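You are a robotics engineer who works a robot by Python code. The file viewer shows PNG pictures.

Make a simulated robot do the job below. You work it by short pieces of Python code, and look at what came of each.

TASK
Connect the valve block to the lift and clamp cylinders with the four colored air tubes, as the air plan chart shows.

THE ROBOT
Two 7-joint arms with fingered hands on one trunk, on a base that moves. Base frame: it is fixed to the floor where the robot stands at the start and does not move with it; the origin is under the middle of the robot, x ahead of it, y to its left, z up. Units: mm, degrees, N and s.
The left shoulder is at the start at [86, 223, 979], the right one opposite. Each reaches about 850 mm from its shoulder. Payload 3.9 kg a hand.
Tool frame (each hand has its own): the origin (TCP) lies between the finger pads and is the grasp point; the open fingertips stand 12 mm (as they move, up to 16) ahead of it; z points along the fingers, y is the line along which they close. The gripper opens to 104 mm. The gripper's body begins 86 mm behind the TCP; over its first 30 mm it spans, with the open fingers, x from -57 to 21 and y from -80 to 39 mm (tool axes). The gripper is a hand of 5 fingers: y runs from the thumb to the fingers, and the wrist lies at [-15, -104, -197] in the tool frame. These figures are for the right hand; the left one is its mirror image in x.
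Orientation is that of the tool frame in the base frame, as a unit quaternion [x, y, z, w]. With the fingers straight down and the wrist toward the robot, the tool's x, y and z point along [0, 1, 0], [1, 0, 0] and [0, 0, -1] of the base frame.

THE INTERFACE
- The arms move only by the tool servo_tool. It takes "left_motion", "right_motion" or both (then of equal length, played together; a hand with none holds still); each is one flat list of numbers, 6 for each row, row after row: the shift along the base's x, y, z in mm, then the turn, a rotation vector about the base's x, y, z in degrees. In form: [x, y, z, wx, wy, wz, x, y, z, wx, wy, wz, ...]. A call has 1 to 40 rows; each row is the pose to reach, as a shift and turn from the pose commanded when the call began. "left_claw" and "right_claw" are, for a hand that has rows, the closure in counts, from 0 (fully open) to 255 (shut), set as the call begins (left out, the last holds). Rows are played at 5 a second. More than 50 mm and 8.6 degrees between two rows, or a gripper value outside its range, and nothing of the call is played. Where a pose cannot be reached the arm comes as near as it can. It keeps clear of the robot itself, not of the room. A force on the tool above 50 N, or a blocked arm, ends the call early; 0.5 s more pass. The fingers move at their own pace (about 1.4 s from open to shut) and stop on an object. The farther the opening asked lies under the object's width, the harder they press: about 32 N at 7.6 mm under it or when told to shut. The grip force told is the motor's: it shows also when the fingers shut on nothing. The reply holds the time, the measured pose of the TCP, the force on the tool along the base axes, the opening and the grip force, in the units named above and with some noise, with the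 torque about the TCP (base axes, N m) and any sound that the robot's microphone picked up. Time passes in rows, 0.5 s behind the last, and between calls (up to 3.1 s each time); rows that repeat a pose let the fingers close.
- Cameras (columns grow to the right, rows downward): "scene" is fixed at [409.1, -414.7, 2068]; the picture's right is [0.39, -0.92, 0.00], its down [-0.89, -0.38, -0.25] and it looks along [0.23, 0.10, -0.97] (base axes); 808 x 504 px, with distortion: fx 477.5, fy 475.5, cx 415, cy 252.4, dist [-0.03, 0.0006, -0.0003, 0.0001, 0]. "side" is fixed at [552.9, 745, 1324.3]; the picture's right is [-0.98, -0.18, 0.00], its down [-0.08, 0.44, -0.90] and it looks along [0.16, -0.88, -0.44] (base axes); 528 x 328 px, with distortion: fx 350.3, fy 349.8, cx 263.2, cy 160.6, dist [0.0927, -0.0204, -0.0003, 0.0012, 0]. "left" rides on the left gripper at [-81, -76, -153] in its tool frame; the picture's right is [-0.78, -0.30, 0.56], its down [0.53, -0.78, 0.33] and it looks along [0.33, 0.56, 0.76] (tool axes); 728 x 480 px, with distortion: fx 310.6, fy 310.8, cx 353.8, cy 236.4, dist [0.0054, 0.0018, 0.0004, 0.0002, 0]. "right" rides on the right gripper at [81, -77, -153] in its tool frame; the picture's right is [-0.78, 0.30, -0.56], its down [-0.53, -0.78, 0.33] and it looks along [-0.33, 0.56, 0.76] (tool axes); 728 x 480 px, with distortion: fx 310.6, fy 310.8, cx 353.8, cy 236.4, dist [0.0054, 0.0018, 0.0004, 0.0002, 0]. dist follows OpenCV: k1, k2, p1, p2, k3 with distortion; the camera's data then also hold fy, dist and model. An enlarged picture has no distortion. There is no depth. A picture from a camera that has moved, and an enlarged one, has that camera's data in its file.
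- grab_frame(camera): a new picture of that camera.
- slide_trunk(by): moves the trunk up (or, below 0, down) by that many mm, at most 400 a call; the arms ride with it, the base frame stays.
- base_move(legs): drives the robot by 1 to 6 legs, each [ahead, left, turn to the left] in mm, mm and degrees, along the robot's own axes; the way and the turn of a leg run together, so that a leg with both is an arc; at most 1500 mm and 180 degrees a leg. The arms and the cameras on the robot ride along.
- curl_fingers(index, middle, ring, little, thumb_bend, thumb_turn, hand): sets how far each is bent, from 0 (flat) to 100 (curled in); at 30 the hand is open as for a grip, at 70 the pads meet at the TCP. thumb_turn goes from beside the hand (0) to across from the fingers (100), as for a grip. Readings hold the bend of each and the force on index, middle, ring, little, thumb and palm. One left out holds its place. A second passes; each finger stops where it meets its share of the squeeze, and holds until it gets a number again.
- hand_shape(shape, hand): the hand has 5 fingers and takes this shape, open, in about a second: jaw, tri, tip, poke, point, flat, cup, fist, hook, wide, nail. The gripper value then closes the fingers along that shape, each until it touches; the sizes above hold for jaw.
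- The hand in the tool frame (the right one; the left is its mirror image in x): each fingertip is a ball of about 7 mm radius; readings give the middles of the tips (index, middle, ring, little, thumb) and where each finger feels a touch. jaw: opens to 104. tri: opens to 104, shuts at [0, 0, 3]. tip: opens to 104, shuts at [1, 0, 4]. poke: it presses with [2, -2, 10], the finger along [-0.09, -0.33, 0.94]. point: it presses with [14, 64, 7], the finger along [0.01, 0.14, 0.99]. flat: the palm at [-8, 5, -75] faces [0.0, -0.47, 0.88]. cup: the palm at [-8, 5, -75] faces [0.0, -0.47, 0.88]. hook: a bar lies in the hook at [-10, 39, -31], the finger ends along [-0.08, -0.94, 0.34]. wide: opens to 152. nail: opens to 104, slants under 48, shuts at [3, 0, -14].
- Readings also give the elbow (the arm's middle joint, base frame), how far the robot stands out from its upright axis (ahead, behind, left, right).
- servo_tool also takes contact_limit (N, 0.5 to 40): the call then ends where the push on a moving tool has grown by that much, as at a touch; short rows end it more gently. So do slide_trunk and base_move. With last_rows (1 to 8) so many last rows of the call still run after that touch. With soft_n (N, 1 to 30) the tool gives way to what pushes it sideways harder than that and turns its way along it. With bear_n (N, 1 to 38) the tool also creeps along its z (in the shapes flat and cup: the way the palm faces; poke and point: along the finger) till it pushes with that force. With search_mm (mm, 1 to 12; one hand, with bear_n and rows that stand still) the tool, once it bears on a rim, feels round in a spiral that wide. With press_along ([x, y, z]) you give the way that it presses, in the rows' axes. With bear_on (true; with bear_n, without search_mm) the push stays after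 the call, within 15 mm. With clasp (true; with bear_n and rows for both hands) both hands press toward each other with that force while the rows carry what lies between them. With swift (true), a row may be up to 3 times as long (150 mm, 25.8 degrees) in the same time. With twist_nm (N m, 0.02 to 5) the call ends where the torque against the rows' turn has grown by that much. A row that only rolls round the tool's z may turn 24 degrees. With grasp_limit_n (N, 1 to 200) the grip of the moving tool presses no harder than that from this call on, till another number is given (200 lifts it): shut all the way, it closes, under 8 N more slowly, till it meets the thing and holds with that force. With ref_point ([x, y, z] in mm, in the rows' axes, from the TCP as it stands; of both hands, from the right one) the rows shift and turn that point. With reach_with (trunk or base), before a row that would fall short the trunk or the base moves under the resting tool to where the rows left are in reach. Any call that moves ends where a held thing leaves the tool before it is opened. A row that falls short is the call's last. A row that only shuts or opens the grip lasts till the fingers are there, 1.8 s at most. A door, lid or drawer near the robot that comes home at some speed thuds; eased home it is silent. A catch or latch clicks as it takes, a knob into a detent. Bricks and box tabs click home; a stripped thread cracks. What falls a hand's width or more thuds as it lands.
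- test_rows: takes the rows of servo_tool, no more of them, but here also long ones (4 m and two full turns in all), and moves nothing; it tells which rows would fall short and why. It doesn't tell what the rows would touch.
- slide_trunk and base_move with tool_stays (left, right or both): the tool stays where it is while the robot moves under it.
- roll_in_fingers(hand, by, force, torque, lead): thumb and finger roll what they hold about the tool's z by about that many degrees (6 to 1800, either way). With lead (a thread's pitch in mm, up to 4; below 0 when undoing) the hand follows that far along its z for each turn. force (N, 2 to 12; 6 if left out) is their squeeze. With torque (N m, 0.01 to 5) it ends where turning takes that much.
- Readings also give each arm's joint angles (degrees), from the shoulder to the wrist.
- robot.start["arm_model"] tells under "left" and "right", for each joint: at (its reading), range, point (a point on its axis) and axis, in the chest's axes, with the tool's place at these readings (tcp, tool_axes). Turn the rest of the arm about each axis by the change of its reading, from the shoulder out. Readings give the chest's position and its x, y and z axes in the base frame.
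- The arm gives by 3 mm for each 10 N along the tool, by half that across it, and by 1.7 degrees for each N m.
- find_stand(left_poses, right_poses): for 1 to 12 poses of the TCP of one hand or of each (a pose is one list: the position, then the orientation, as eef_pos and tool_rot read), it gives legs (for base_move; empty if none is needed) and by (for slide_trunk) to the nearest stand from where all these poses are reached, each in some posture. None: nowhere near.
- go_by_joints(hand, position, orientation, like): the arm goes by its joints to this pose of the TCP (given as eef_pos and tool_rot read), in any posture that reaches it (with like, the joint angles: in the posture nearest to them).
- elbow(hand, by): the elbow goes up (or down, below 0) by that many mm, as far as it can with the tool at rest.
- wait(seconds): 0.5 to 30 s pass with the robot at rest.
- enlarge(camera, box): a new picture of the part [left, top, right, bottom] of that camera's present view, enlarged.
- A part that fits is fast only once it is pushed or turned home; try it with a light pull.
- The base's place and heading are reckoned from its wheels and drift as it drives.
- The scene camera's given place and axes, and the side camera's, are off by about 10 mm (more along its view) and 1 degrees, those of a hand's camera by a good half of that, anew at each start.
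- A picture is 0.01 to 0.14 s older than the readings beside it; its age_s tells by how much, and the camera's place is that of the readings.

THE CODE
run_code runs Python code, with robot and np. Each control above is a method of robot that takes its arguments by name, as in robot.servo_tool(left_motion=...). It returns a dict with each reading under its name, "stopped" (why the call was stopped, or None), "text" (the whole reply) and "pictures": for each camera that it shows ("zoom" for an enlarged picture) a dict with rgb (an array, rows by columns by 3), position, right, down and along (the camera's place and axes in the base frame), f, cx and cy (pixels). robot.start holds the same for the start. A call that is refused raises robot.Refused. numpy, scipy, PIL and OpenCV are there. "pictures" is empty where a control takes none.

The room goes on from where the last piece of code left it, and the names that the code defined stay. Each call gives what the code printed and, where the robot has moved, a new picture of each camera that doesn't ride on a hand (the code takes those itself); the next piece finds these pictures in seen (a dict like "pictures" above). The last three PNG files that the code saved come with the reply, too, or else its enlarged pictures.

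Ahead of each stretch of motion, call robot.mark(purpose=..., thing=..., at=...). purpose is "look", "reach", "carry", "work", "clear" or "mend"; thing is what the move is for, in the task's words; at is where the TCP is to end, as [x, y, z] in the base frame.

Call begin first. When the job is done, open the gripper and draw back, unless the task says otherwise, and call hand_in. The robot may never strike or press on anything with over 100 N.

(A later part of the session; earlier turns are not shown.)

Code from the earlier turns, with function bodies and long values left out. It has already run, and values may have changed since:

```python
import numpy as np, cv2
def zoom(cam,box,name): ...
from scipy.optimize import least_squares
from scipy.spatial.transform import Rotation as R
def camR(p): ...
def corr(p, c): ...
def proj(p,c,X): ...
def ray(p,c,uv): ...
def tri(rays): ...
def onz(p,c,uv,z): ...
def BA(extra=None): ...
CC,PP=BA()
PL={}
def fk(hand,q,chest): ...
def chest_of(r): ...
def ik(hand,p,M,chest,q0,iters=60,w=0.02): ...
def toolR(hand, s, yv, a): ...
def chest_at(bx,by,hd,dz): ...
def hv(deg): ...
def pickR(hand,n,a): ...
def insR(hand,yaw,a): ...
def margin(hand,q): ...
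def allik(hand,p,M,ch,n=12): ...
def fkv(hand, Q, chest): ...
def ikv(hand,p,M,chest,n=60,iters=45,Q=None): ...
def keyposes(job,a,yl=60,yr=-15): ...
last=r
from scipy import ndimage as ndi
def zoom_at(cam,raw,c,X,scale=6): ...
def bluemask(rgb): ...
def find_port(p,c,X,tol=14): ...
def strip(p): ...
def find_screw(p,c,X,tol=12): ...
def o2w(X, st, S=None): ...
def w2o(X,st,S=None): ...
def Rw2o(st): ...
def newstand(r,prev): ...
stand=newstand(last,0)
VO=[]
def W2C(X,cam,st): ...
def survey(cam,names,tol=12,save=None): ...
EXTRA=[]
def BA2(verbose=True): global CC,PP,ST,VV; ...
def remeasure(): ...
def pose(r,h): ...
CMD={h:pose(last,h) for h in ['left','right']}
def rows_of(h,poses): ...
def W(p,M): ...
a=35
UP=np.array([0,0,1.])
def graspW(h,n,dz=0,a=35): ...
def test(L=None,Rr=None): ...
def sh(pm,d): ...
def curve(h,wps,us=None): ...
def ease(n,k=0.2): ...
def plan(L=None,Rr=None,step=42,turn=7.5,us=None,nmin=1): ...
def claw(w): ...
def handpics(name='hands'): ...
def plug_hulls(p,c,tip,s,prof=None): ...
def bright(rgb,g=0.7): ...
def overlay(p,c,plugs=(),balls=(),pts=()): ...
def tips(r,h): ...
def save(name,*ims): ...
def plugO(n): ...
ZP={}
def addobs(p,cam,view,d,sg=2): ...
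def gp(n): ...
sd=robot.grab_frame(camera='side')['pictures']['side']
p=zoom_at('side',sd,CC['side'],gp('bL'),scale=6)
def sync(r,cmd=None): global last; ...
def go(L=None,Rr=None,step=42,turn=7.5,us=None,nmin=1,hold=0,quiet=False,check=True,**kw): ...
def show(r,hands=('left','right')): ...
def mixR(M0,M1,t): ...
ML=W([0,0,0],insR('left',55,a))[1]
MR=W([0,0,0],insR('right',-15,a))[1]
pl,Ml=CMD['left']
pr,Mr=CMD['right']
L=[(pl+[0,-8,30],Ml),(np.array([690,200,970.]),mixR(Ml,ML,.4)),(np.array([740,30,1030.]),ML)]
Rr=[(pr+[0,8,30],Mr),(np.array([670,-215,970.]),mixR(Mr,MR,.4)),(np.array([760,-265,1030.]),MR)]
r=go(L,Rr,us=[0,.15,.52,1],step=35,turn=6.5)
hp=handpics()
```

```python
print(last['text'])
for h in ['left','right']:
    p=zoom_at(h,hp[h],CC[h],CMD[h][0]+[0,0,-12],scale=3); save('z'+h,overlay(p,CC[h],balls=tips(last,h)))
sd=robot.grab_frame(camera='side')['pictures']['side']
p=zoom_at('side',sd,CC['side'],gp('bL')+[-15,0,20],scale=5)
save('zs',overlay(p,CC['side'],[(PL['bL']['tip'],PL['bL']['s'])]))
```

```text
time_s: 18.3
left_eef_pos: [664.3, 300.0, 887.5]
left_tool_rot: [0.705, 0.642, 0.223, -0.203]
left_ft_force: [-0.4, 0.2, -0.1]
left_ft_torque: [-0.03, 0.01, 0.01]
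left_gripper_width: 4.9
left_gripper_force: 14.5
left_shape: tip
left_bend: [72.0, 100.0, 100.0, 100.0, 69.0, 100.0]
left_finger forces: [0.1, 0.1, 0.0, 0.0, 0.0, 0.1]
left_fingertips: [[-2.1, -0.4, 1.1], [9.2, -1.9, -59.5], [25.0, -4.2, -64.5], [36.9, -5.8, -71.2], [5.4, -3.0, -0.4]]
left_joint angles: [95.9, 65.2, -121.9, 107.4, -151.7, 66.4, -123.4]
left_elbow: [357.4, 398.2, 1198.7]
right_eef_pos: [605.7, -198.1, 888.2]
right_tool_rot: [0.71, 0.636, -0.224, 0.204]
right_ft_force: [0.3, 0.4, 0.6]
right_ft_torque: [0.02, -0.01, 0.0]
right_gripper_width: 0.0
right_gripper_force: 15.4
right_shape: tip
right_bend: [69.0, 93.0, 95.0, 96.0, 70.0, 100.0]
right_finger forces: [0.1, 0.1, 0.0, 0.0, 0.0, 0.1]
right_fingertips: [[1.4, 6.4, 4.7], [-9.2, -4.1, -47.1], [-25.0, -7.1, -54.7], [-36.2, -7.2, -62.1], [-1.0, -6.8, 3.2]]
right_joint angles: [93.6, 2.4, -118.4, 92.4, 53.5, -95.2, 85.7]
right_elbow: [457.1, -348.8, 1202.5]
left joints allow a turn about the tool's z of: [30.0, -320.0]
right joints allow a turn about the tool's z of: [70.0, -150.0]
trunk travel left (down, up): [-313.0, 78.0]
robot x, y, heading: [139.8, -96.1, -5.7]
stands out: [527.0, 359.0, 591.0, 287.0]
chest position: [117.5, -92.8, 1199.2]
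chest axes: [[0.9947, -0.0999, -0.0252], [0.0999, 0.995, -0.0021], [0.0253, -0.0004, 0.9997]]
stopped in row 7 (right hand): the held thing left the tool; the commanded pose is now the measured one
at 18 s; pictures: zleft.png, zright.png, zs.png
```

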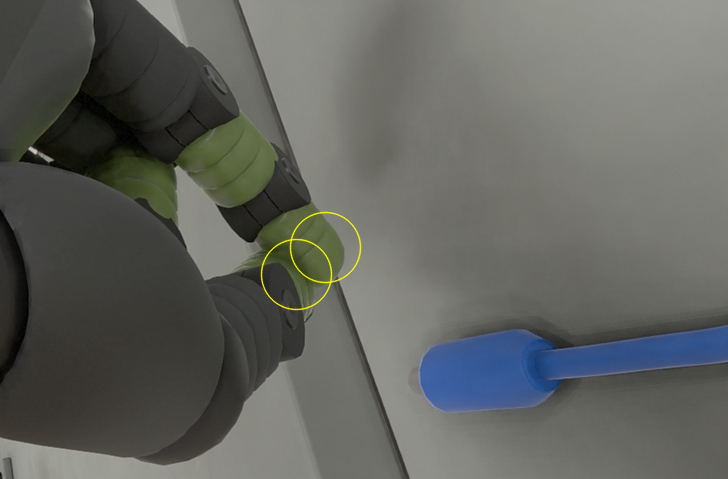

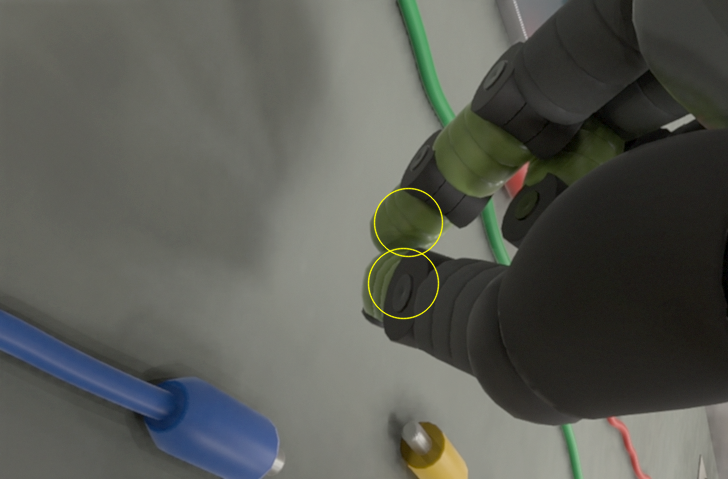

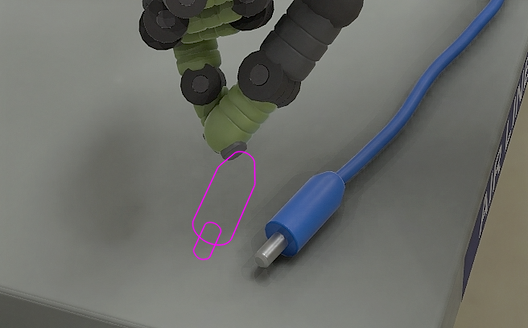

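```python
PROF=[[(0,2.2),(0.9,3.0),(11.5,3.0)],[(11.5,6.7),(12,7.0),(36,7.0),(44,4.3)]]
EXTRA.append(lambda C,P,V,S:[(P['bR'][2]-857.2)/.4])
# mirror-symmetric finger hubs seen by both hand cameras (first hover pictures)
def hubres(C,P,V,S):
    out=[]
    for (uL,uR,X) in HUBS:
        pr={}
        for h,u in [('left',uL),('right',uR)]:
            sg=-1 if h=='left' else 1
            p=dict(position=np.array([81.*sg,-76.5,-153]),f=1240.,cx=0,cy=0)
            Mc=CAMT[h][1]; Xh=np.array(X)*[sg,1,1]
            o=CAMT[h][0]+Mc@C[h][:3]; M=Mc@cv2.Rodrigues(np.radians(C[h][3:]))[0]
            d=M@np.array([u[0],u[1],1.]); d/=np.linalg.norm(d)
            pr[h]=(o+d*((Xh-o)@d))*[sg,1,1]; dd=d*[sg,1,1]
        e=pr['left']-pr['right']; e-=dd*(e@dd); out+=list(e/0.5)
    return out
CAMT={}
for h in ['left','right']:
    Ms=[];ps=[]
    for pic,rd in [(robot.start['pictures'][h],robot.start),(hp[h],last)]:
        p,M=pose(rd,h); ps.append(M.T@(pic['position']-p)); Ms.append(M.T@camR(pic))
    print(h,ps); CAMT[h]=(np.mean(ps,0),R.from_matrix(Ms).mean().as_matrix())
pL=[o['p'] for o in VO if o['view']=='leftP1'][0]; pR=[o['p'] for o in VO if o['view']=='rightP1' and o['name']=='bR'][0]
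nrm=lambda p,u:((u[0]-p['cx'])/p['f'],(u[1]-p['cy'])/p['f'])
HUBS=[(nrm(pL,a_),nrm(pR,b_),X) for a_,b_,X in [((192,28),(545,28),(7,33,-12)),((100,187),(647,184),(-3,5,-28)),((307,442),(440,437),(8,-36,-12))]]
EXTRA.append(hubres)
s=BA2(); remeasure()
HUE={'b':(100,125),'g':(55,85),'r':(170,188),'y':(15,30)}
def cmask(rgb,col):
    hsv=cv2.cvtColor(cv2.GaussianBlur(rgb,(0,0),0.7),cv2.COLOR_RGB2HSV).astype(np.float32); h_,s_,v_=hsv[...,0],hsv[...,1],hsv[...,2]
    lo,hi=HUE[col]; hh=np.where(h_<lo-60,h_+180,h_)
    m=(hh>=lo)&(hh<=hi)&(s_>(95 if col!='y' else 125))&(v_>25)
    return ndi.binary_opening(ndi.binary_fill_holes(ndi.binary_closing(m,iterations=2)))
def sdist(m): return np.where(m,-(ndi.distance_transform_edt(m)-.5),ndi.distance_transform_edt(~m)-.5)
def contour(p,c,tip,s,n=90):
    hl=plug_hulls(p,c,tip,s,[PROF[1]])[0].astype(float)
    ax=proj(p,c,tip)-proj(p,c,tip-44*s); cen=proj(p,c,tip-27*s); a0=np.arctan2(ax[1],ax[0])
    hl=np.vstack([hl,hl[:1]]); seg=np.linalg.norm(np.diff(hl,axis=0),axis=1); cum=np.r_[0,np.cumsum(seg)]
    # start where the contour crosses the axis at the front
    ang=(np.arctan2(hl[:,1]-cen[1],hl[:,0]-cen[0])-a0+np.pi)%(2*np.pi)-np.pi
    i=[k for k in range(len(hl)-1) if ang[k]*ang[k+1]<=0 and abs(ang[k]-ang[k+1])<np.pi and ang[k]!=ang[k+1]][0]
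    s0=cum[i]+seg[i]*abs(ang[i])/abs(ang[i]-ang[i+1])
    t=(s0+np.arange(n)/n*cum[-1])%cum[-1]
    return np.c_[np.interp(t,cum,hl[:,0]),np.interp(t,cum,hl[:,1])]
def fitplug(views,col,model,x0,sig,marks=(),scales=(2,.6,.25)):
    # views: list of (pic, corr, T) with T mapping (tip,s) into the picture's frame
    SD=[sdist(cmask(p['rgb'],col)) for p,c,T in views]; x0=np.array(x0,float); x=x0.copy()
    def raw(x):
        out=[]
        for (p,c,T),sd_ in zip(views,SD):
            tip,s=T(*model(x)); uv=contour(p,c,tip,s); o,M=corr(p,c); k=((tip-25*s-o)@M)[2]/p['f']
            out.append(ndi.map_coordinates(sd_,[uv[:,1],uv[:,0]],order=1,mode='nearest')*k)
        return out
    for sc in scales:
        def res(x):
            r=np.concatenate(raw(x))/sc; r=np.sign(r)*np.sqrt(np.log1p(r*r))*0.4
            mk=[]
            for i,t,uv,sg in marks:
                p,c,T=views[i]; tip,s=T(*model(x)); mk+=list((proj(p,c,tip-t*s)-uv)/sg)
            return np.r_[r,(x-x0)/sig,mk]
        x=least_squares(res,x+1e-3,diff_step=None,x_scale=1.0,jac=lambda x:np.stack([(res(x+e)-res(x-e))/0.1 for e in np.eye(len(x))*0.05],1),max_nfev=30).x
    return x,[round(float(np.mean(np.abs(r)<0.4)),2) for r in raw(x)]
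Tw=lambda tip,s:(tip,s)
def To(tip,s): return w2o(tip,stand),Rw2o(stand)@s
ZAX=857.2
flat=lambda x:(np.array([x[0],x[1],ZAX])+23*hv(x[2]),hv(x[2]))
def setPL(n,x):
    tip,s=flat(x); PL[n]=dict(tip=tip,front=tip-11.5*s,rear=tip-44*s,s=s)
def guess(p,cam,uv_tip,uv_rear):
    t,r=[onz(p,CC[cam],u,ZAX) for u in (uv_tip,uv_rear)]
    if cam in('left','right'): t,r=o2w(t,stand),o2w(r,stand)
    s=(t-r)/np.linalg.norm(t-r); m=r+21*s; return [m[0],m[1],np.degrees(np.arctan2(s[1],s[0]))]
def locate(n,x0,camsl,name=None):
    views=[]
    for cam in camsl:
        raw=robot.grab_frame(camera=cam)['pictures'][cam]; T=To if cam in('left','right') else Tw
        tip,s=T(*flat(x0)); views.append((zoom_at(cam,raw,CC[cam],tip-23*s,scale=4 if T is To else 6),CC[cam],T))
    x,q=fitplug(views,n[0],flat,x0,[10,10,15]); print(n,np.array(x0),'->',x,q)
    ims=[]
    for p,c,T in views:
        tip,s=T(*flat(x)); im=overlay(p,c,[(tip,s)]); u,v=proj(p,c,tip-23*s); 
        ims.append(cv2.getRectSubPix(im,(360,300),(float(u),float(v))))
    save(name or 'loc'+n,np.hstack(ims)); setPL(n,x); return x
xL=locate('bL',guess(hp['left'],'left',(402,336),(444,335)),['left'],'l1')
xL=locate('bL',xL,['side'],'l2')
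xR=locate('bR',guess(hp['right'],'right',(318,360),(280,341)),['right'],'l3')
```

```text
left [array([ -79.45,  -78.91, -155.33]), array([ -79.63,  -77.95, -154.61])]
right [array([  80.89,  -75.81, -152.01]), array([  80.89,  -77.26, -150.97])]
rms 0.45 max 2.3
scene [-0.64 -2.36 17.06 -0.2   0.51  0.49]
side [ 1.41 -5.01  4.73 -0.32 -0.11 -1.1 ]
left [-3.95 -3.32 -0.04  0.32 -0.51 -0.14]
right [-1.32  4.27 -1.44  0.12 -0.15  0.28]
{0: array([0., 0., 0.]), 1: array([ 2.27, -2.95, -0.02])}
{'A': [899.1, 1.5, 909.1], 'B': [893.7, -46.3, 909.1], 'C': [888.3, -94.1, 909.1], 'D': [882.9, -141.8, 909.1], 'K1': [809.6, -272.8, 919.0], 'K2': [797.2, -382.3, 919.0], 'L1': [930.5, -276.3, 918.9], 'L2': [911.3, -445.6, 918.9], 'bL': [668.0, 324.4, 857.1], 'bR': [604.1, -236.7, 857.1]}
bL [640.   302.85  62.44] -> [638.49 302.32  65.99] [0.92]
bL [638.49 302.32  65.99] -> [638.08 302.09  65.78] [0.88]
bR [ 565.72 -207.99  -89.11] -> [ 565.53 -206.31  -89.67] [0.93]
at 18 s; pictures: l1.png, l2.png, l3.png
```

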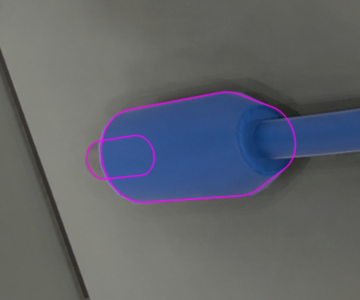

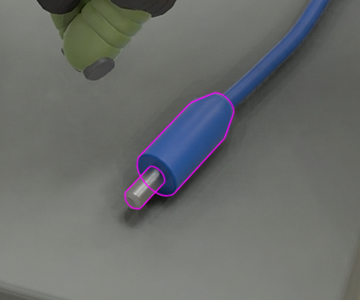

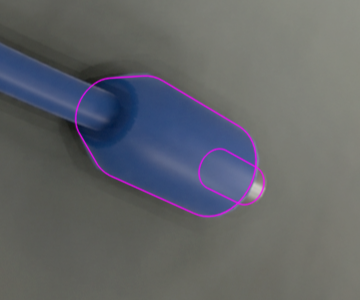

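```python
for i in range(3):
    r=robot.grab_frame(camera='left'); pic=r['pictures']['left']
    print(r.get('time_s'),r.get('left_eef_pos'),r.get('left_tool_rot'),pic['position'],pic['age_s'])
print(r['text'][:300])
print(last['left_eef_pos'])
```

```text
None None None [572.3 153.9 968.2] 0.051
None None None [572.3 153.9 968.2] 0.051
None None None [572.3 153.9 968.2] 0.051
taken
[664.3, 300.0, 887.5]
at 18 s; pictures: none, as the robot has not moved
```

```python
for h in ['left','right']: CAMT[h]=(np.array([81.*(1 if h=='right' else -1),-76.5 if h=='right' else -76.3,-153]),CAMT[h][1])
s=BA2(False); print(CC['left'],CC['right'])
xL=locate('bL',xL,['left','side'],'l1')
robot.mark(purpose='mend',thing='blue tube, left end',at=w2o(gp('bL'),stand).round().tolist())
r=robot.hand_shape(shape='nail',hand='left'); sync(r,{}); print(r['left_fingertips'])
def graspW(h,n,dz=0,a=35,off=(0,0,3.5)):
    M=pickR(h,n,a); o=np.array(off,float)*[1 if h=='right' else -1,1,1]
    return W(gp(n)-M@o+dz*UP,M)
r=go([graspW('left','bL',22,35,(3,0,-8))],None,step=12,turn=5,left_claw=claw(26),hold=4)
print(r['left_fingertips'],r['left_bend'])
sd=robot.grab_frame(camera='side')['pictures']['side']
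p=zoom_at('side',sd,CC['side'],gp('bL')+[0,0,20],scale=6)
save('zs',overlay(p,CC['side'],[(PL['bL']['tip'],PL['bL']['s'])],o2w(tips(last,'left'),stand)))
hl=robot.grab_frame(camera='left')['pictures']['left']
p=zoom_at('left',hl,CC['left'],CMD['left'][0],scale=4); save('zleft',overlay(p,CC['left'],[plugO('bL')],tips(last,'left')))
p_,M_=pose(last,'left'); print(M_.T@(hl['position']-p_), p_-CMD['left'][0])
```

```text
rms 0.46 max 2.3
[-5.83 -2.9  -0.48  0.32 -0.52 -0.13] [-1.96  3.11 -2.11  0.12 -0.13  0.3 ]
bL [638.08 302.09  65.78] -> [639.05 304.82  65.97] [0.76, 0.83]
[[0.0, 53.6, 3.6], [9.1, -2.2, -48.3], [25.8, -6.1, -57.5], [36.6, -8.1, -65.0], [-0.2, -54.7, 2.4]]
t 21.6 stopped None
left pos [637.2, 311.0, 875.7] F [0.7, 0.2, 0.4] T [-0.03, 0.02, -0.03] w 27.0 g 0.0 q [  94.   78. -122.  113. -161.   48. -137.] elb [ 290.  430. 1189.]
EXTRA ['left_mean force: [-0.26, -0.32, 0.23]', 'right_mean force: [0.19, -0.05, -0.2]']
[[-2.6, 21.2, -14.0], [9.1, -3.3, -47.3], [25.1, -6.8, -55.4], [35.8, -8.2, -62.4], [-2.6, -21.1, -15.1]] [71.0, 93.0, 95.0, 96.0, 50.0, 100.0]
[ -80.19  -78.18 -152.32] [-2.4  -3.43  1.33]
at 22 s; pictures: scene, side, l1.png, zs.png, zleft.png
```

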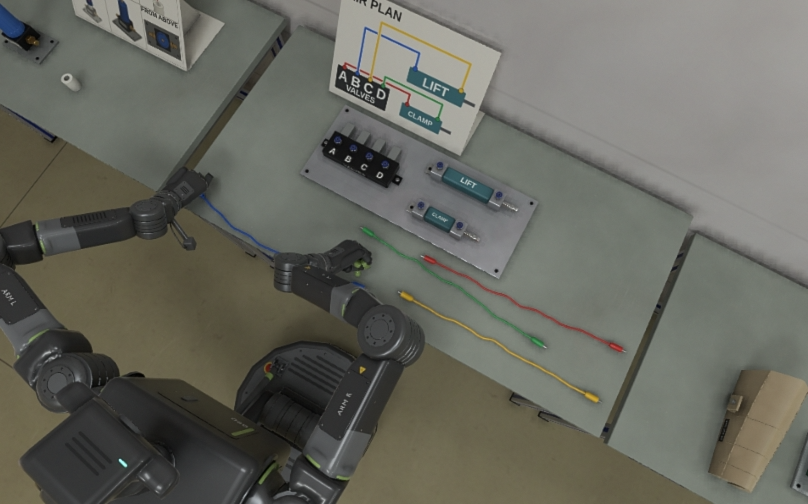

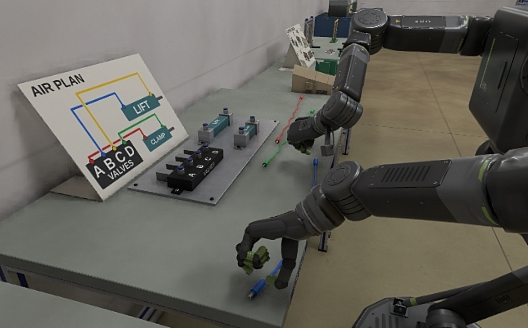

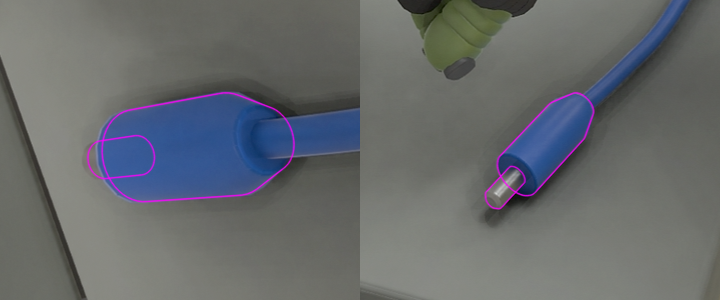

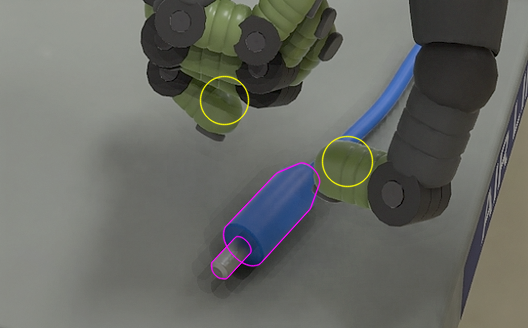

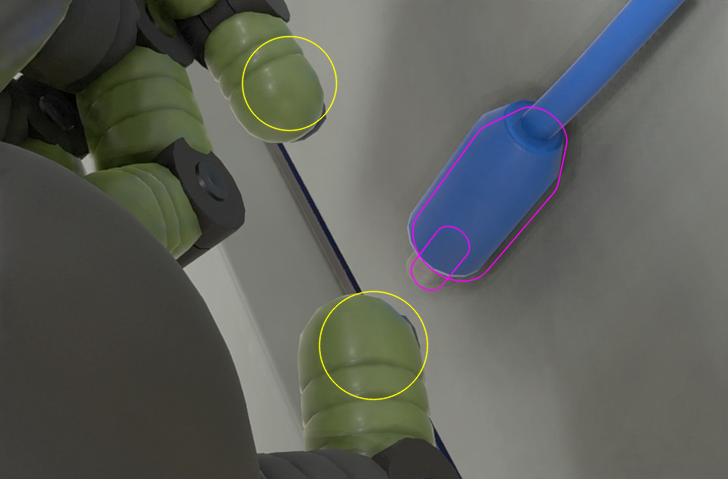

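```python
def toolpic(p,h):
    q=dict(p); q['position']=CAMT[h][0]; q['right'],q['down'],q['along']=CAMT[h][1].T; return q
def picpose(p,h):
    M=camR(p)@CAMT[h][1].T; return p['position']-M@CAMT[h][0],M
pe,_=pose(last,'left'); pq,_=picpose(hl,'left'); print(CMD['left'][0],pe,pq)
r=robot.hand_shape(shape='tip',hand='left'); sync(r,{})
hl=robot.grab_frame(camera='left')['pictures']['left']
pe2,_=pose(last,'left'); pq2,_=picpose(hl,'left'); print(pe2,pq2,last['left_tool_rot'],R.from_matrix(CMD['left'][1]).as_quat().round(3).tolist())
p=zoom_at('left',hl,CC['left'],CMD['left'][0],scale=3); save('zleft',overlay(toolpic(p,'left'),CC['left'],balls=np.array(last['left_fingertips'])[[0,4]]))
print(last['left_joint angles'])
```

```text
[639.6  314.43 874.37] [637.2 311.  875.7] [635.99 312.87 875.94]
[637.3 310.9 875.7] [636.02 312.75 875.96] [0.799, 0.52, 0.254, -0.161] [0.8, 0.519, 0.252, -0.164]
[93.5, 78.2, -121.8, 113.2, -161.0, 48.0, -136.8]
at 23 s; pictures: scene, side, zleft.png
```

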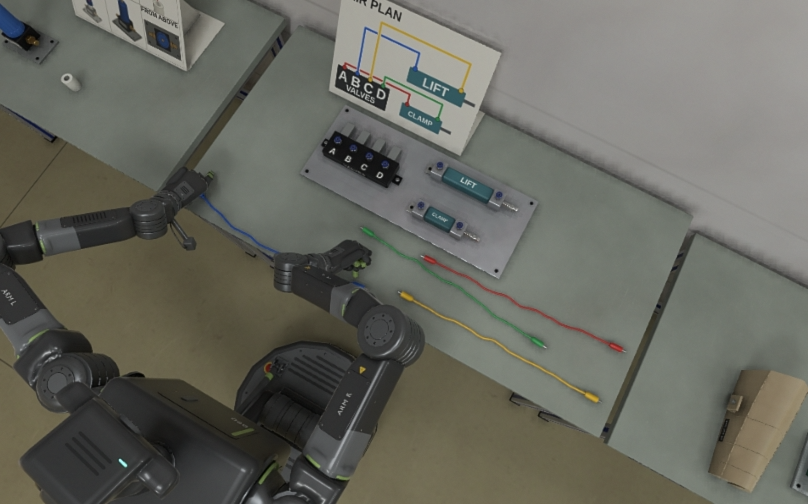

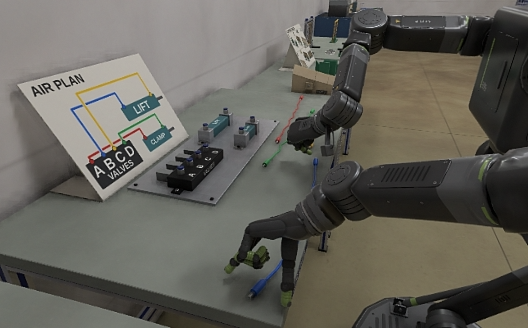

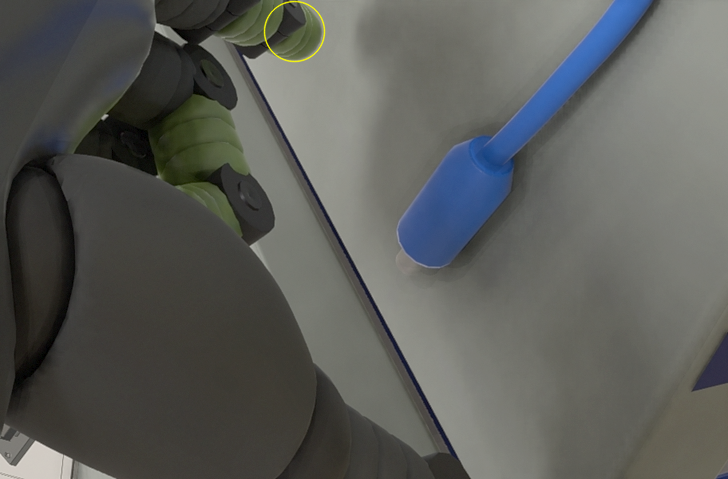

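```python
def resync(h):
    p=robot.grab_frame(camera=h)['pictures'][h]; CMD[h]=picpose(p,h); return p
resync('left'); xL=locate('bL',xL,['left'],'l1')
r=go([graspW('left','bL',7)],None,step=4,nmin=6,left_claw=claw(28))
r=go([graspW('left','bL',-2)],None,step=2,contact_limit=2.5,hold=1)
resync('left'); print(CMD['left'][0], graspW('left','bL',0)[0])
r=robot.servo_tool(left_motion=[0]*6*2,left_claw=255,grasp_limit_n=6); sync(r,{}); show(r,['left']); print(r['left_fingertips'],r['left_finger forces'],r['left_bend'])
def closeup(h,name=None,scale=4):
    raw=robot.grab_frame(camera=h)['pictures'][h]
    p=zoom_at(h,toolpic(raw,h),CC[h],np.array([0,0,3.]),scale=scale)
    save(name or 'z'+h,overlay(toolpic(p,h),CC[h],balls=np.array(last[h+'_fingertips'])[[0,4]])); return p
p=closeup('left')
sd=robot.grab_frame(camera='side')['pictures']['side']
p=zoom_at('side',sd,CC['side'],gp('bL'),scale=6)
save('zs',overlay(p,CC['side'],[(PL['bL']['tip'],PL['bL']['s'])]))
```

```text
bL [639.05 304.82  65.97] -> [640.03 304.24  66.42] [0.93]
t 24.3 stopped None
left pos [637.9, 306.0, 866.3] F [0.5, 0.5, -0.7] T [0.02, 0.01, 0.0] w 27.0 g 0.2 q [  92.   76. -122.  112. -162.   49. -135.] elb [ 303.  426. 1187.]
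t 25.9 stopped stopped in row 5 (left hand): the force on the tool changed by as much as was asked; the commanded pose now lies on the row's line, as far along as the tool got
left pos [640.3, 304.2, 859.7] F [0.1, -0.4, 0.8] T [-0.01, 0.02, -0.04] w 24.8 g 11.1 q [  91.   76. -122.  112. -162.   49. -134.] elb [ 303.  426. 1187.]
EXTRA ['left_touch: [[-2.4, 7.4, 2.2], -, -, -, [-2.4, -7.4, 1.6]]']
[636.54 306.83 861.76] [636.9  305.58 860.07]
t 26.8 stopped None
left pos [639.6, 306.4, 862.2] F [-0.1, -0.2, 0.9] T [0.03, 0.0, -0.02] w 18.8 g 2.8 q [  91.   76. -122.  112. -162.   49. -134.] elb [ 303.  426. 1187.]
EXTRA ['left_mean force: [-0.49, 0.43, 0.58]', 'left_touch: [[-2.9, 12.1, 9.2], -, -, -, [-1.9, -6.8, 3.9]]', 'right_mean force: [-0.07, 0.16, -0.04]']
[[-1.1, 13.9, 3.8], [8.1, -4.1, -55.1], [25.1, -5.8, -61.5], [36.2, -6.7, -67.1], [-0.2, -13.8, 2.3]] [1.0, 0.0, 0.0, 0.1, 0.5, 0.0] [66.0, 98.0, 99.0, 100.0, 63.0, 100.0]
at 27 s; pictures: scene, side, l1.png, zleft.png, zs.png
```

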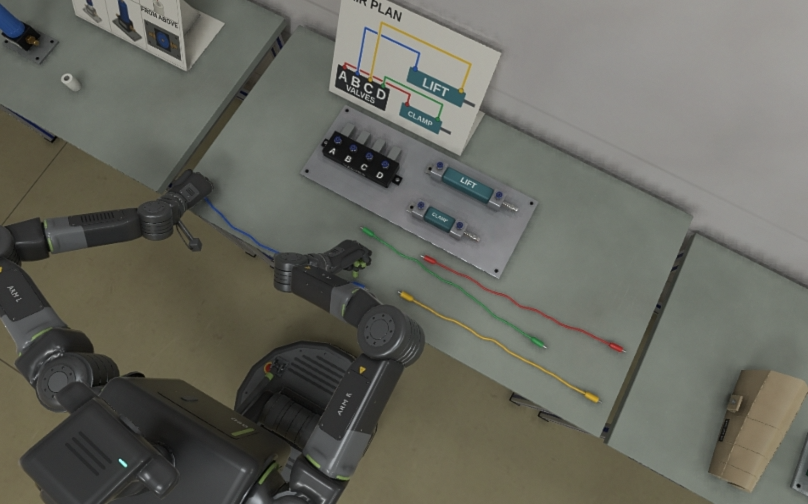

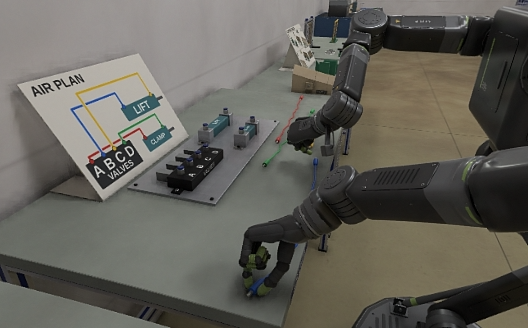

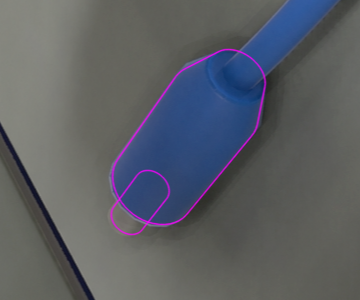

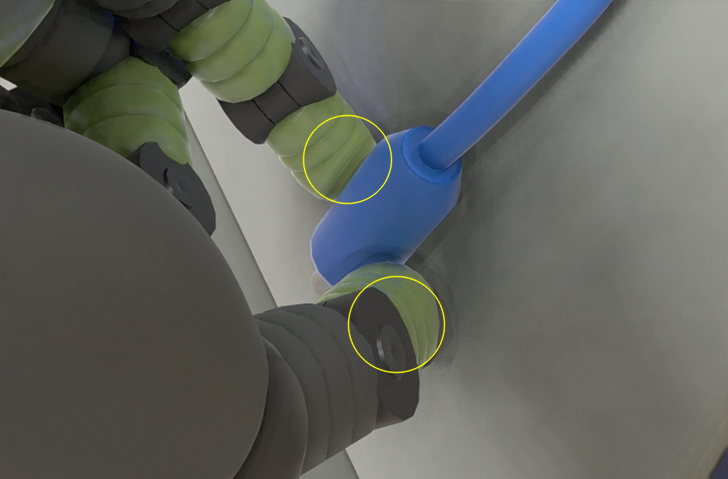

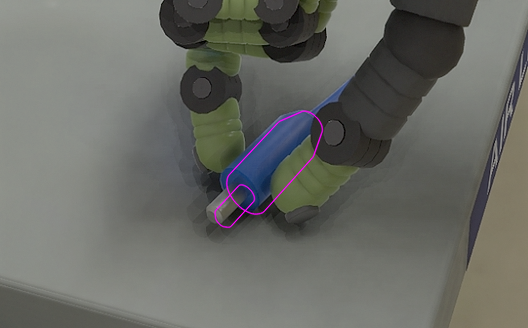

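```python
def fing(r,h): print(h,'tips',r[h+'_fingertips'][0],r[h+'_fingertips'][4],'f',r[h+'_finger forces'],'bend',r[h+'_bend'],'w',r[h+'_gripper_width'],'g',r[h+'_gripper_force'],r.get(h+'_touch'))
r=robot.wait(seconds=1.0); sync(r,{}); show(r,['left']); fing(r,'left')
p=closeup('left')
sd=robot.grab_frame(camera='side')['pictures']['side']
p=zoom_at('side',sd,CC['side'],gp('bL'),scale=6)
save('zs',overlay(p,CC['side'],[(PL['bL']['tip'],PL['bL']['s'])]))
```

```text
t 27.8 stopped None
left pos [639.6, 306.5, 862.2] F [0.2, 0.0, 1.6] T [-0.05, -0.02, 0.0] w 18.7 g 3.6 q [  91.   76. -122.  112. -162.   49. -134.] elb [ 303.  426. 1187.]
EXTRA ['left_mean force: [-0.06, -0.28, 1.52]', 'left_touch: [[-3.1, 13.0, 10.1], -, -, -, [-2.2, -6.1, 4.4]]', 'right_mean force: [-0.06, -0.09, 0.0]']
left tips [-1.1, 13.9, 3.8] [-0.2, -13.8, 2.3] f [1.7, 0.0, 0.1, 0.1, 0.5, 0.1] bend [66.0, 97.0, 99.0, 100.0, 64.0, 100.0] w 18.7 g 3.6 [[-3.1, 13.0, 10.1], None, None, None, [-2.2, -6.1, 4.4]]
at 28 s; pictures: scene, side, zleft.png, zs.png
```

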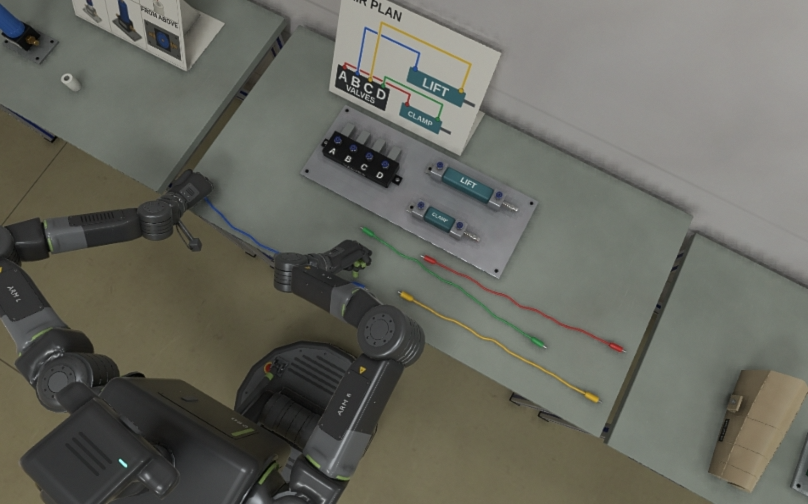

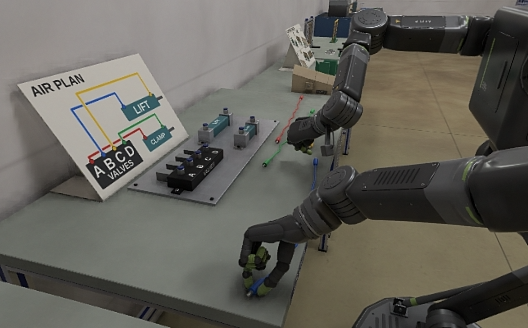

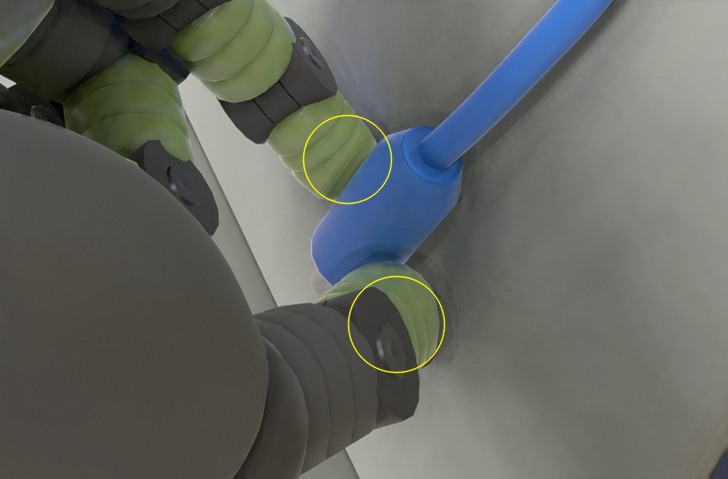

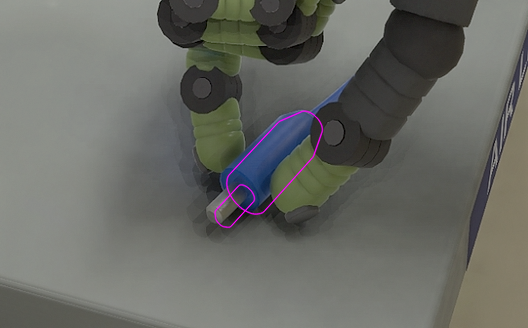

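```python
def about(pm,axis,deg,pt):
    p,M=pm; Q=R.from_rotvec(np.array(axis)/np.linalg.norm(axis)*np.radians(deg)).as_matrix(); return pt+Q@(p-pt),Q@M
p,M=CMD['left']; tgt=about(CMD['left'],np.cross(M[:,1],UP),3,p+M@[0,16,8])
r=go([tgt],None,nmin=2,hold=4,left_claw=255,grasp_limit_n=10); fing(r,'left')
p=closeup('left')
sd=robot.grab_frame(camera='side')['pictures']['side']
p=zoom_at('side',sd,CC['side'],gp('bL'),scale=6)
save('zs',overlay(p,CC['side'],[(PL['bL']['tip'],PL['bL']['s'])]))
```

```text
t 30.8 stopped None
left pos [639.4, 306.3, 862.9] F [-0.3, -0.2, 2.3] T [0.01, 0.0, 0.01] w 12.4 g 9.0 q [  30.   76.  -53.  112. -164.   51. -148.] elb [ 263.  431. 1120.]
EXTRA ['left_mean force: [-0.27, -0.05, 1.78]', 'left_touch: [[-0.3, 6.9, 4.2], -, -, -, [-2.3, -8.4, 5.6]]', 'right_mean force: [0.04, -0.1, -0.14]']
left tips [-1.2, 11.0, 3.3] [-0.4, -11.8, 2.8] f [5.2, 0.0, 0.1, 0.0, 6.2, 0.0] bend [67.0, 100.0, 100.0, 100.0, 66.0, 100.0] w 12.4 g 9.0 [[-0.3, 6.9, 4.2], None, None, None, [-2.3, -8.4, 5.6]]
at 31 s; pictures: scene, side, zleft.png, zs.png
```

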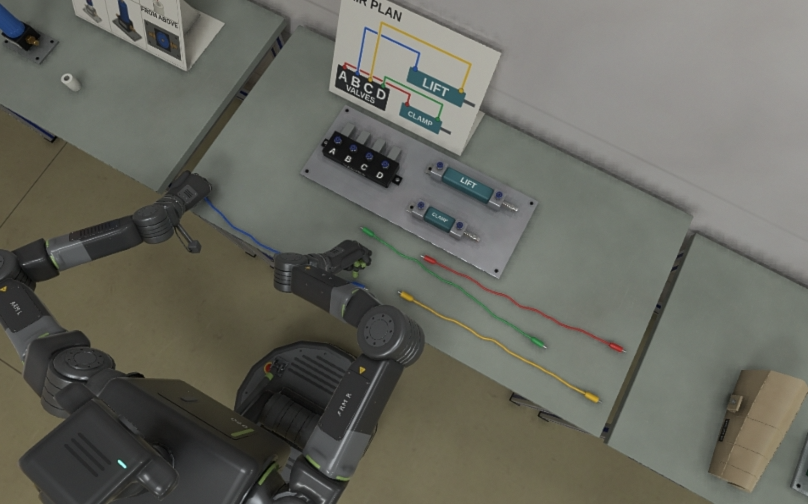

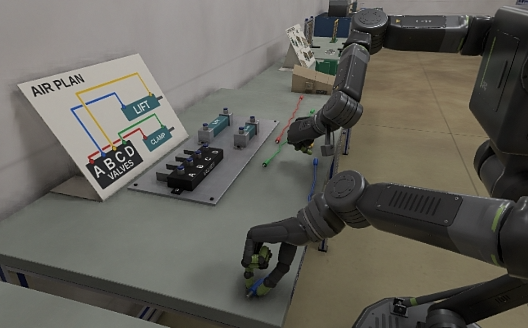

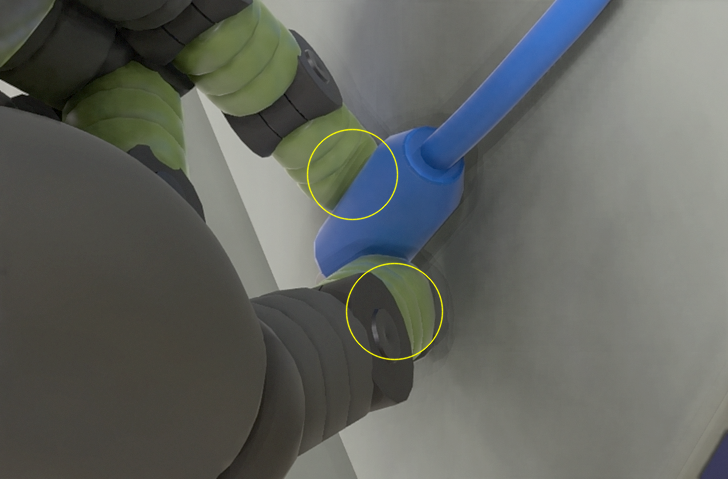

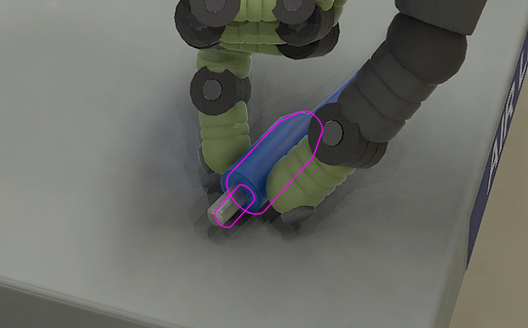

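```python
p,M=CMD['left']
r=go([(p+[1,-2,10],M)],None,step=4,hold=3); fing(r,'left')
p=closeup('left')
sd=robot.grab_frame(camera='side')['pictures']['side']
p=zoom_at('side',sd,CC['side'],gp('bL'),scale=6)
save('zs',overlay(p,CC['side'],[(PL['bL']['tip'],PL['bL']['s'])]))
```

```text
t 32.8 stopped stopped in row 6 (left hand): the held thing left the tool; the commanded pose is now the measured one
left pos [639.5, 304.8, 871.5] F [0.2, 0.6, 0.7] T [0.0, -0.04, 0.01] w 1.1 g 4.3 q [  31.   77.  -53.  113. -163.   52. -149.] elb [ 262.  429. 1125.]
EXTRA ['left_mean force: [0.13, 0.17, -0.06]', 'right_mean force: [0.04, 0.19, 0.09]']
left tips [-2.1, 4.6, 3.0] [1.1, -6.2, 1.6] f [0.0, 0.1, 0.0, 0.0, 0.0, 0.0] bend [70.0, 95.0, 96.0, 98.0, 71.0, 100.0] w 1.1 g 4.3 None
at 33 s; pictures: scene, side, zleft.png, zs.png
```

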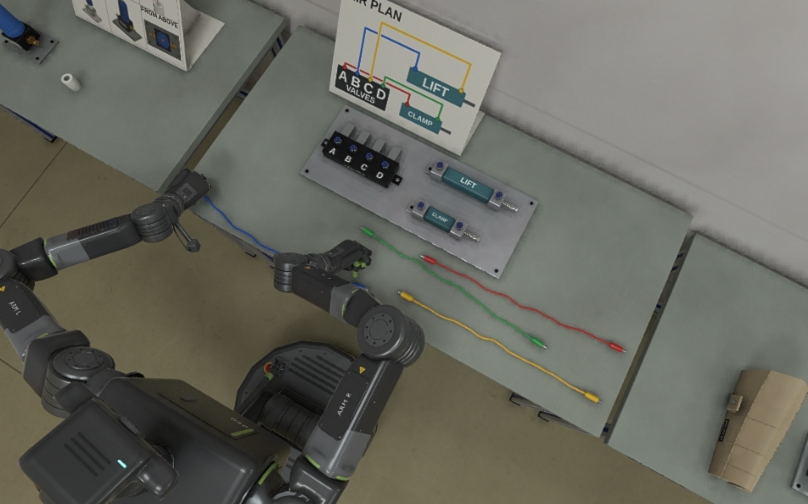

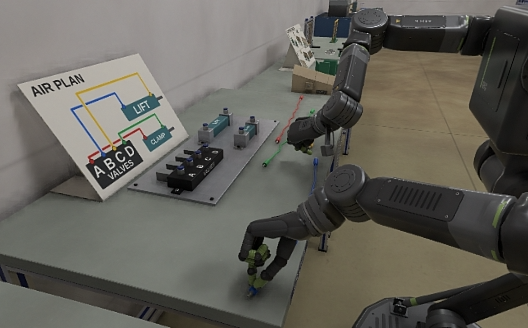

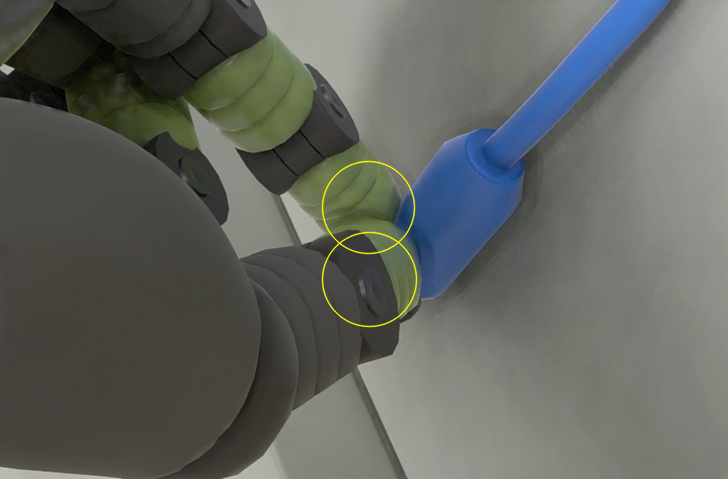

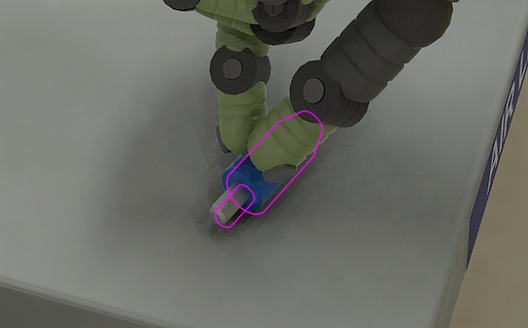

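```python
robot.mark(purpose='mend',thing='blue tube, left end',at=w2o(gp('bL'),stand).round().tolist())
r=robot.hand_shape(shape='nail',hand='left'); sync(r,{})
resync('left'); xL=locate('bL',xL,['left'],'l1')
def gp(n): return PL[n]['front']-14*PL[n]['s']
NO=(2.6,0,-13.5)
r=go([graspW('left','bL',14,30,NO)],None,step=4,nmin=7,left_claw=claw(26)); fing(r,'left')
r=go([graspW('left','bL',-1,30,NO)],None,step=3,contact_limit=2.5,hold=1); fing(r,'left')
print(picpose(robot.grab_frame(camera='left')['pictures']['left'],'left')[0],graspW('left','bL',0,30,NO)[0])
def closeup(h,name=None,scale=4,at=(0,0,-10.)):
    raw=robot.grab_frame(camera=h)['pictures'][h]
    p=zoom_at(h,toolpic(raw,h),CC[h],np.array(at,float),scale=scale)
    save(name or 'z'+h,overlay(toolpic(p,h),CC[h],balls=np.array(last[h+'_fingertips'])[[0,4]])); return p
def sideup(X,plugs=(),cam='side',name='zs',scale=6,pts=()):
    sd=robot.grab_frame(camera=cam)['pictures'][cam]
    p=zoom_at(cam,sd,CC[cam],X,scale=scale); save(name,overlay(p,CC[cam],plugs,pts=pts)); return p
p=closeup('left'); p=sideup(gp('bL'))
```

```text
bL [640.03 304.24  66.42] -> [643.98 302.51  66.95] [0.89]
t 35.6 stopped None
left pos [645.8, 312.0, 859.1] F [0.0, 0.4, -0.1] T [-0.01, -0.02, -0.01] w 26.1 g 0.1 q [  34.   76.  -53.  108. -152.   49. -155.] elb [ 270.  428. 1123.]
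left tips [-2.7, 18.2, -15.3] [-2.4, -20.6, -15.8] f [0.0, 0.1, 0.0, 0.0, 0.0, 0.0] bend [72.0, 94.0, 96.0, 97.0, 50.0, 100.0] w 26.1 g 0.1 None
t 37.5 stopped stopped in row 7 (left hand): the force on the tool changed by as much as was asked; the commanded pose now lies on the row's line, as far along as the tool got
left pos [647.0, 311.3, 847.9] F [0.7, 0.3, 0.5] T [0.01, 0.03, 0.02] w 27.3 g 0.1 q [  33.   75.  -54.  107. -154.   48. -154.] elb [ 270.  428. 1119.]
EXTRA ['left_touch: [[-6.0, 16.1, -6.8], -, -, -, -]']
left tips [-1.9, 19.8, -14.0] [-2.1, -22.6, -15.2] f [1.0, 0.0, 0.1, 0.0, 0.0, 0.0] bend [71.0, 93.0, 95.0, 96.0, 50.0, 100.0] w 27.3 g 0.1 [[-6.0, 16.1, -6.8], None, None, None, None]
[646.62 312.4  847.19] [644.21 311.67 846.81]
at 38 s; pictures: scene, side, l1.png, zleft.png, zs.png
```

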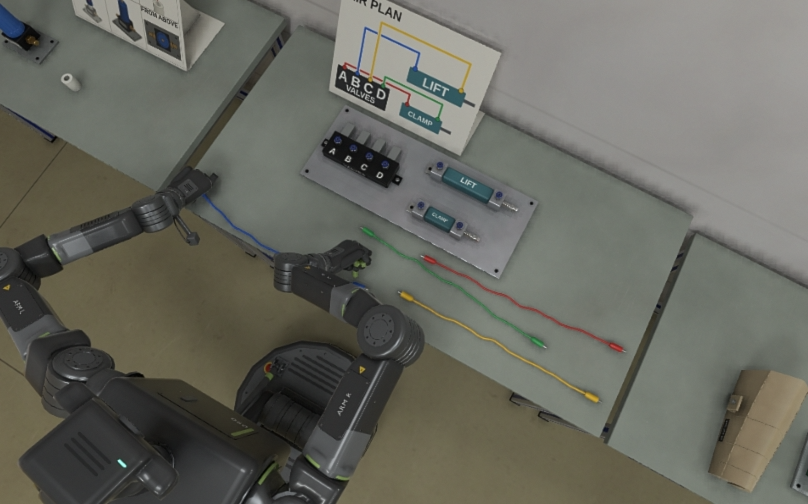

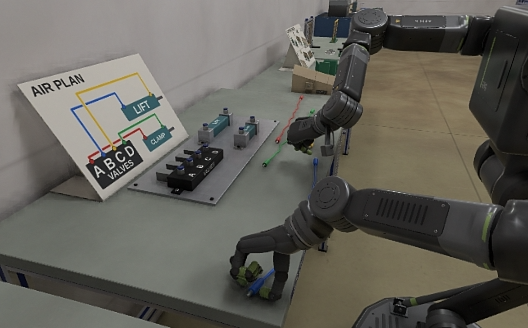

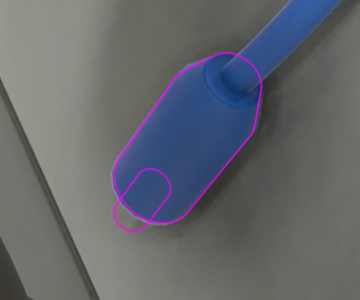

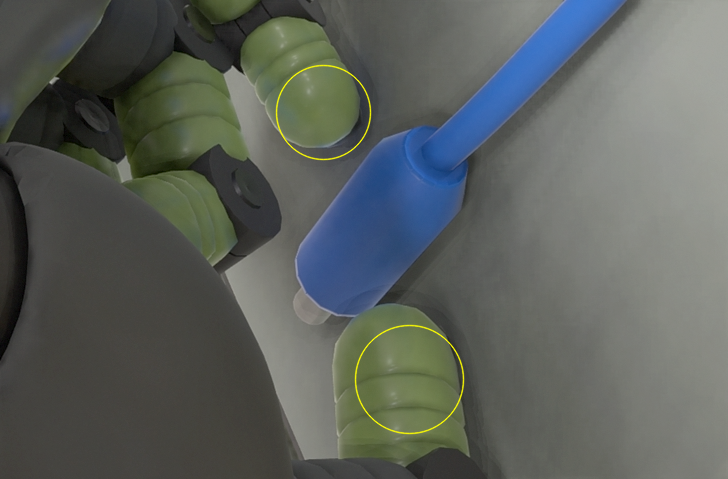

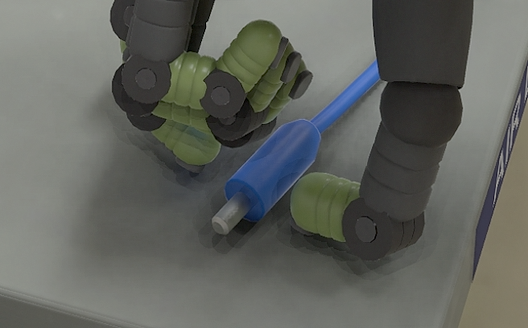

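```python
r=robot.servo_tool(left_motion=[0]*6*10,left_claw=255,grasp_limit_n=5,bear_n=3,press_along=[0,0,-1]); sync(r,{}); show(r,['left']); fing(r,'left')
resync('left'); print(CMD['left'][0])
p=closeup('left'); p=sideup(gp('bL'))
```

```text
t 40.5 stopped None
left pos [646.8, 311.2, 848.1] F [1.0, -0.8, 3.4] T [-0.01, 0.0, -0.01] w 8.5 g 5.7 q [  33.   75.  -54.  107. -154.   48. -154.] elb [ 270.  428. 1119.]
EXTRA ['left_mean force: [0.25, -0.29, 3.09]', 'left_touch: [[-5.3, 6.1, -10.1], -, -, -, [-3.8, -7.7, -14.7]]', 'right_mean force: [0.0, -0.01, 0.05]']
left tips [-3.7, 10.8, -12.7] [-3.5, -14.0, -14.9] f [7.2, 0.1, 0.0, 0.1, 4.5, 0.0] bend [74.0, 100.0, 100.0, 100.0, 50.0, 100.0] w 8.5 g 5.7 [[-5.3, 6.1, -10.1], None, None, None, [-3.8, -7.7, -14.7]]
[645.21 312.6  848.41]
at 41 s; pictures: scene, side, zleft.png, zs.png
```

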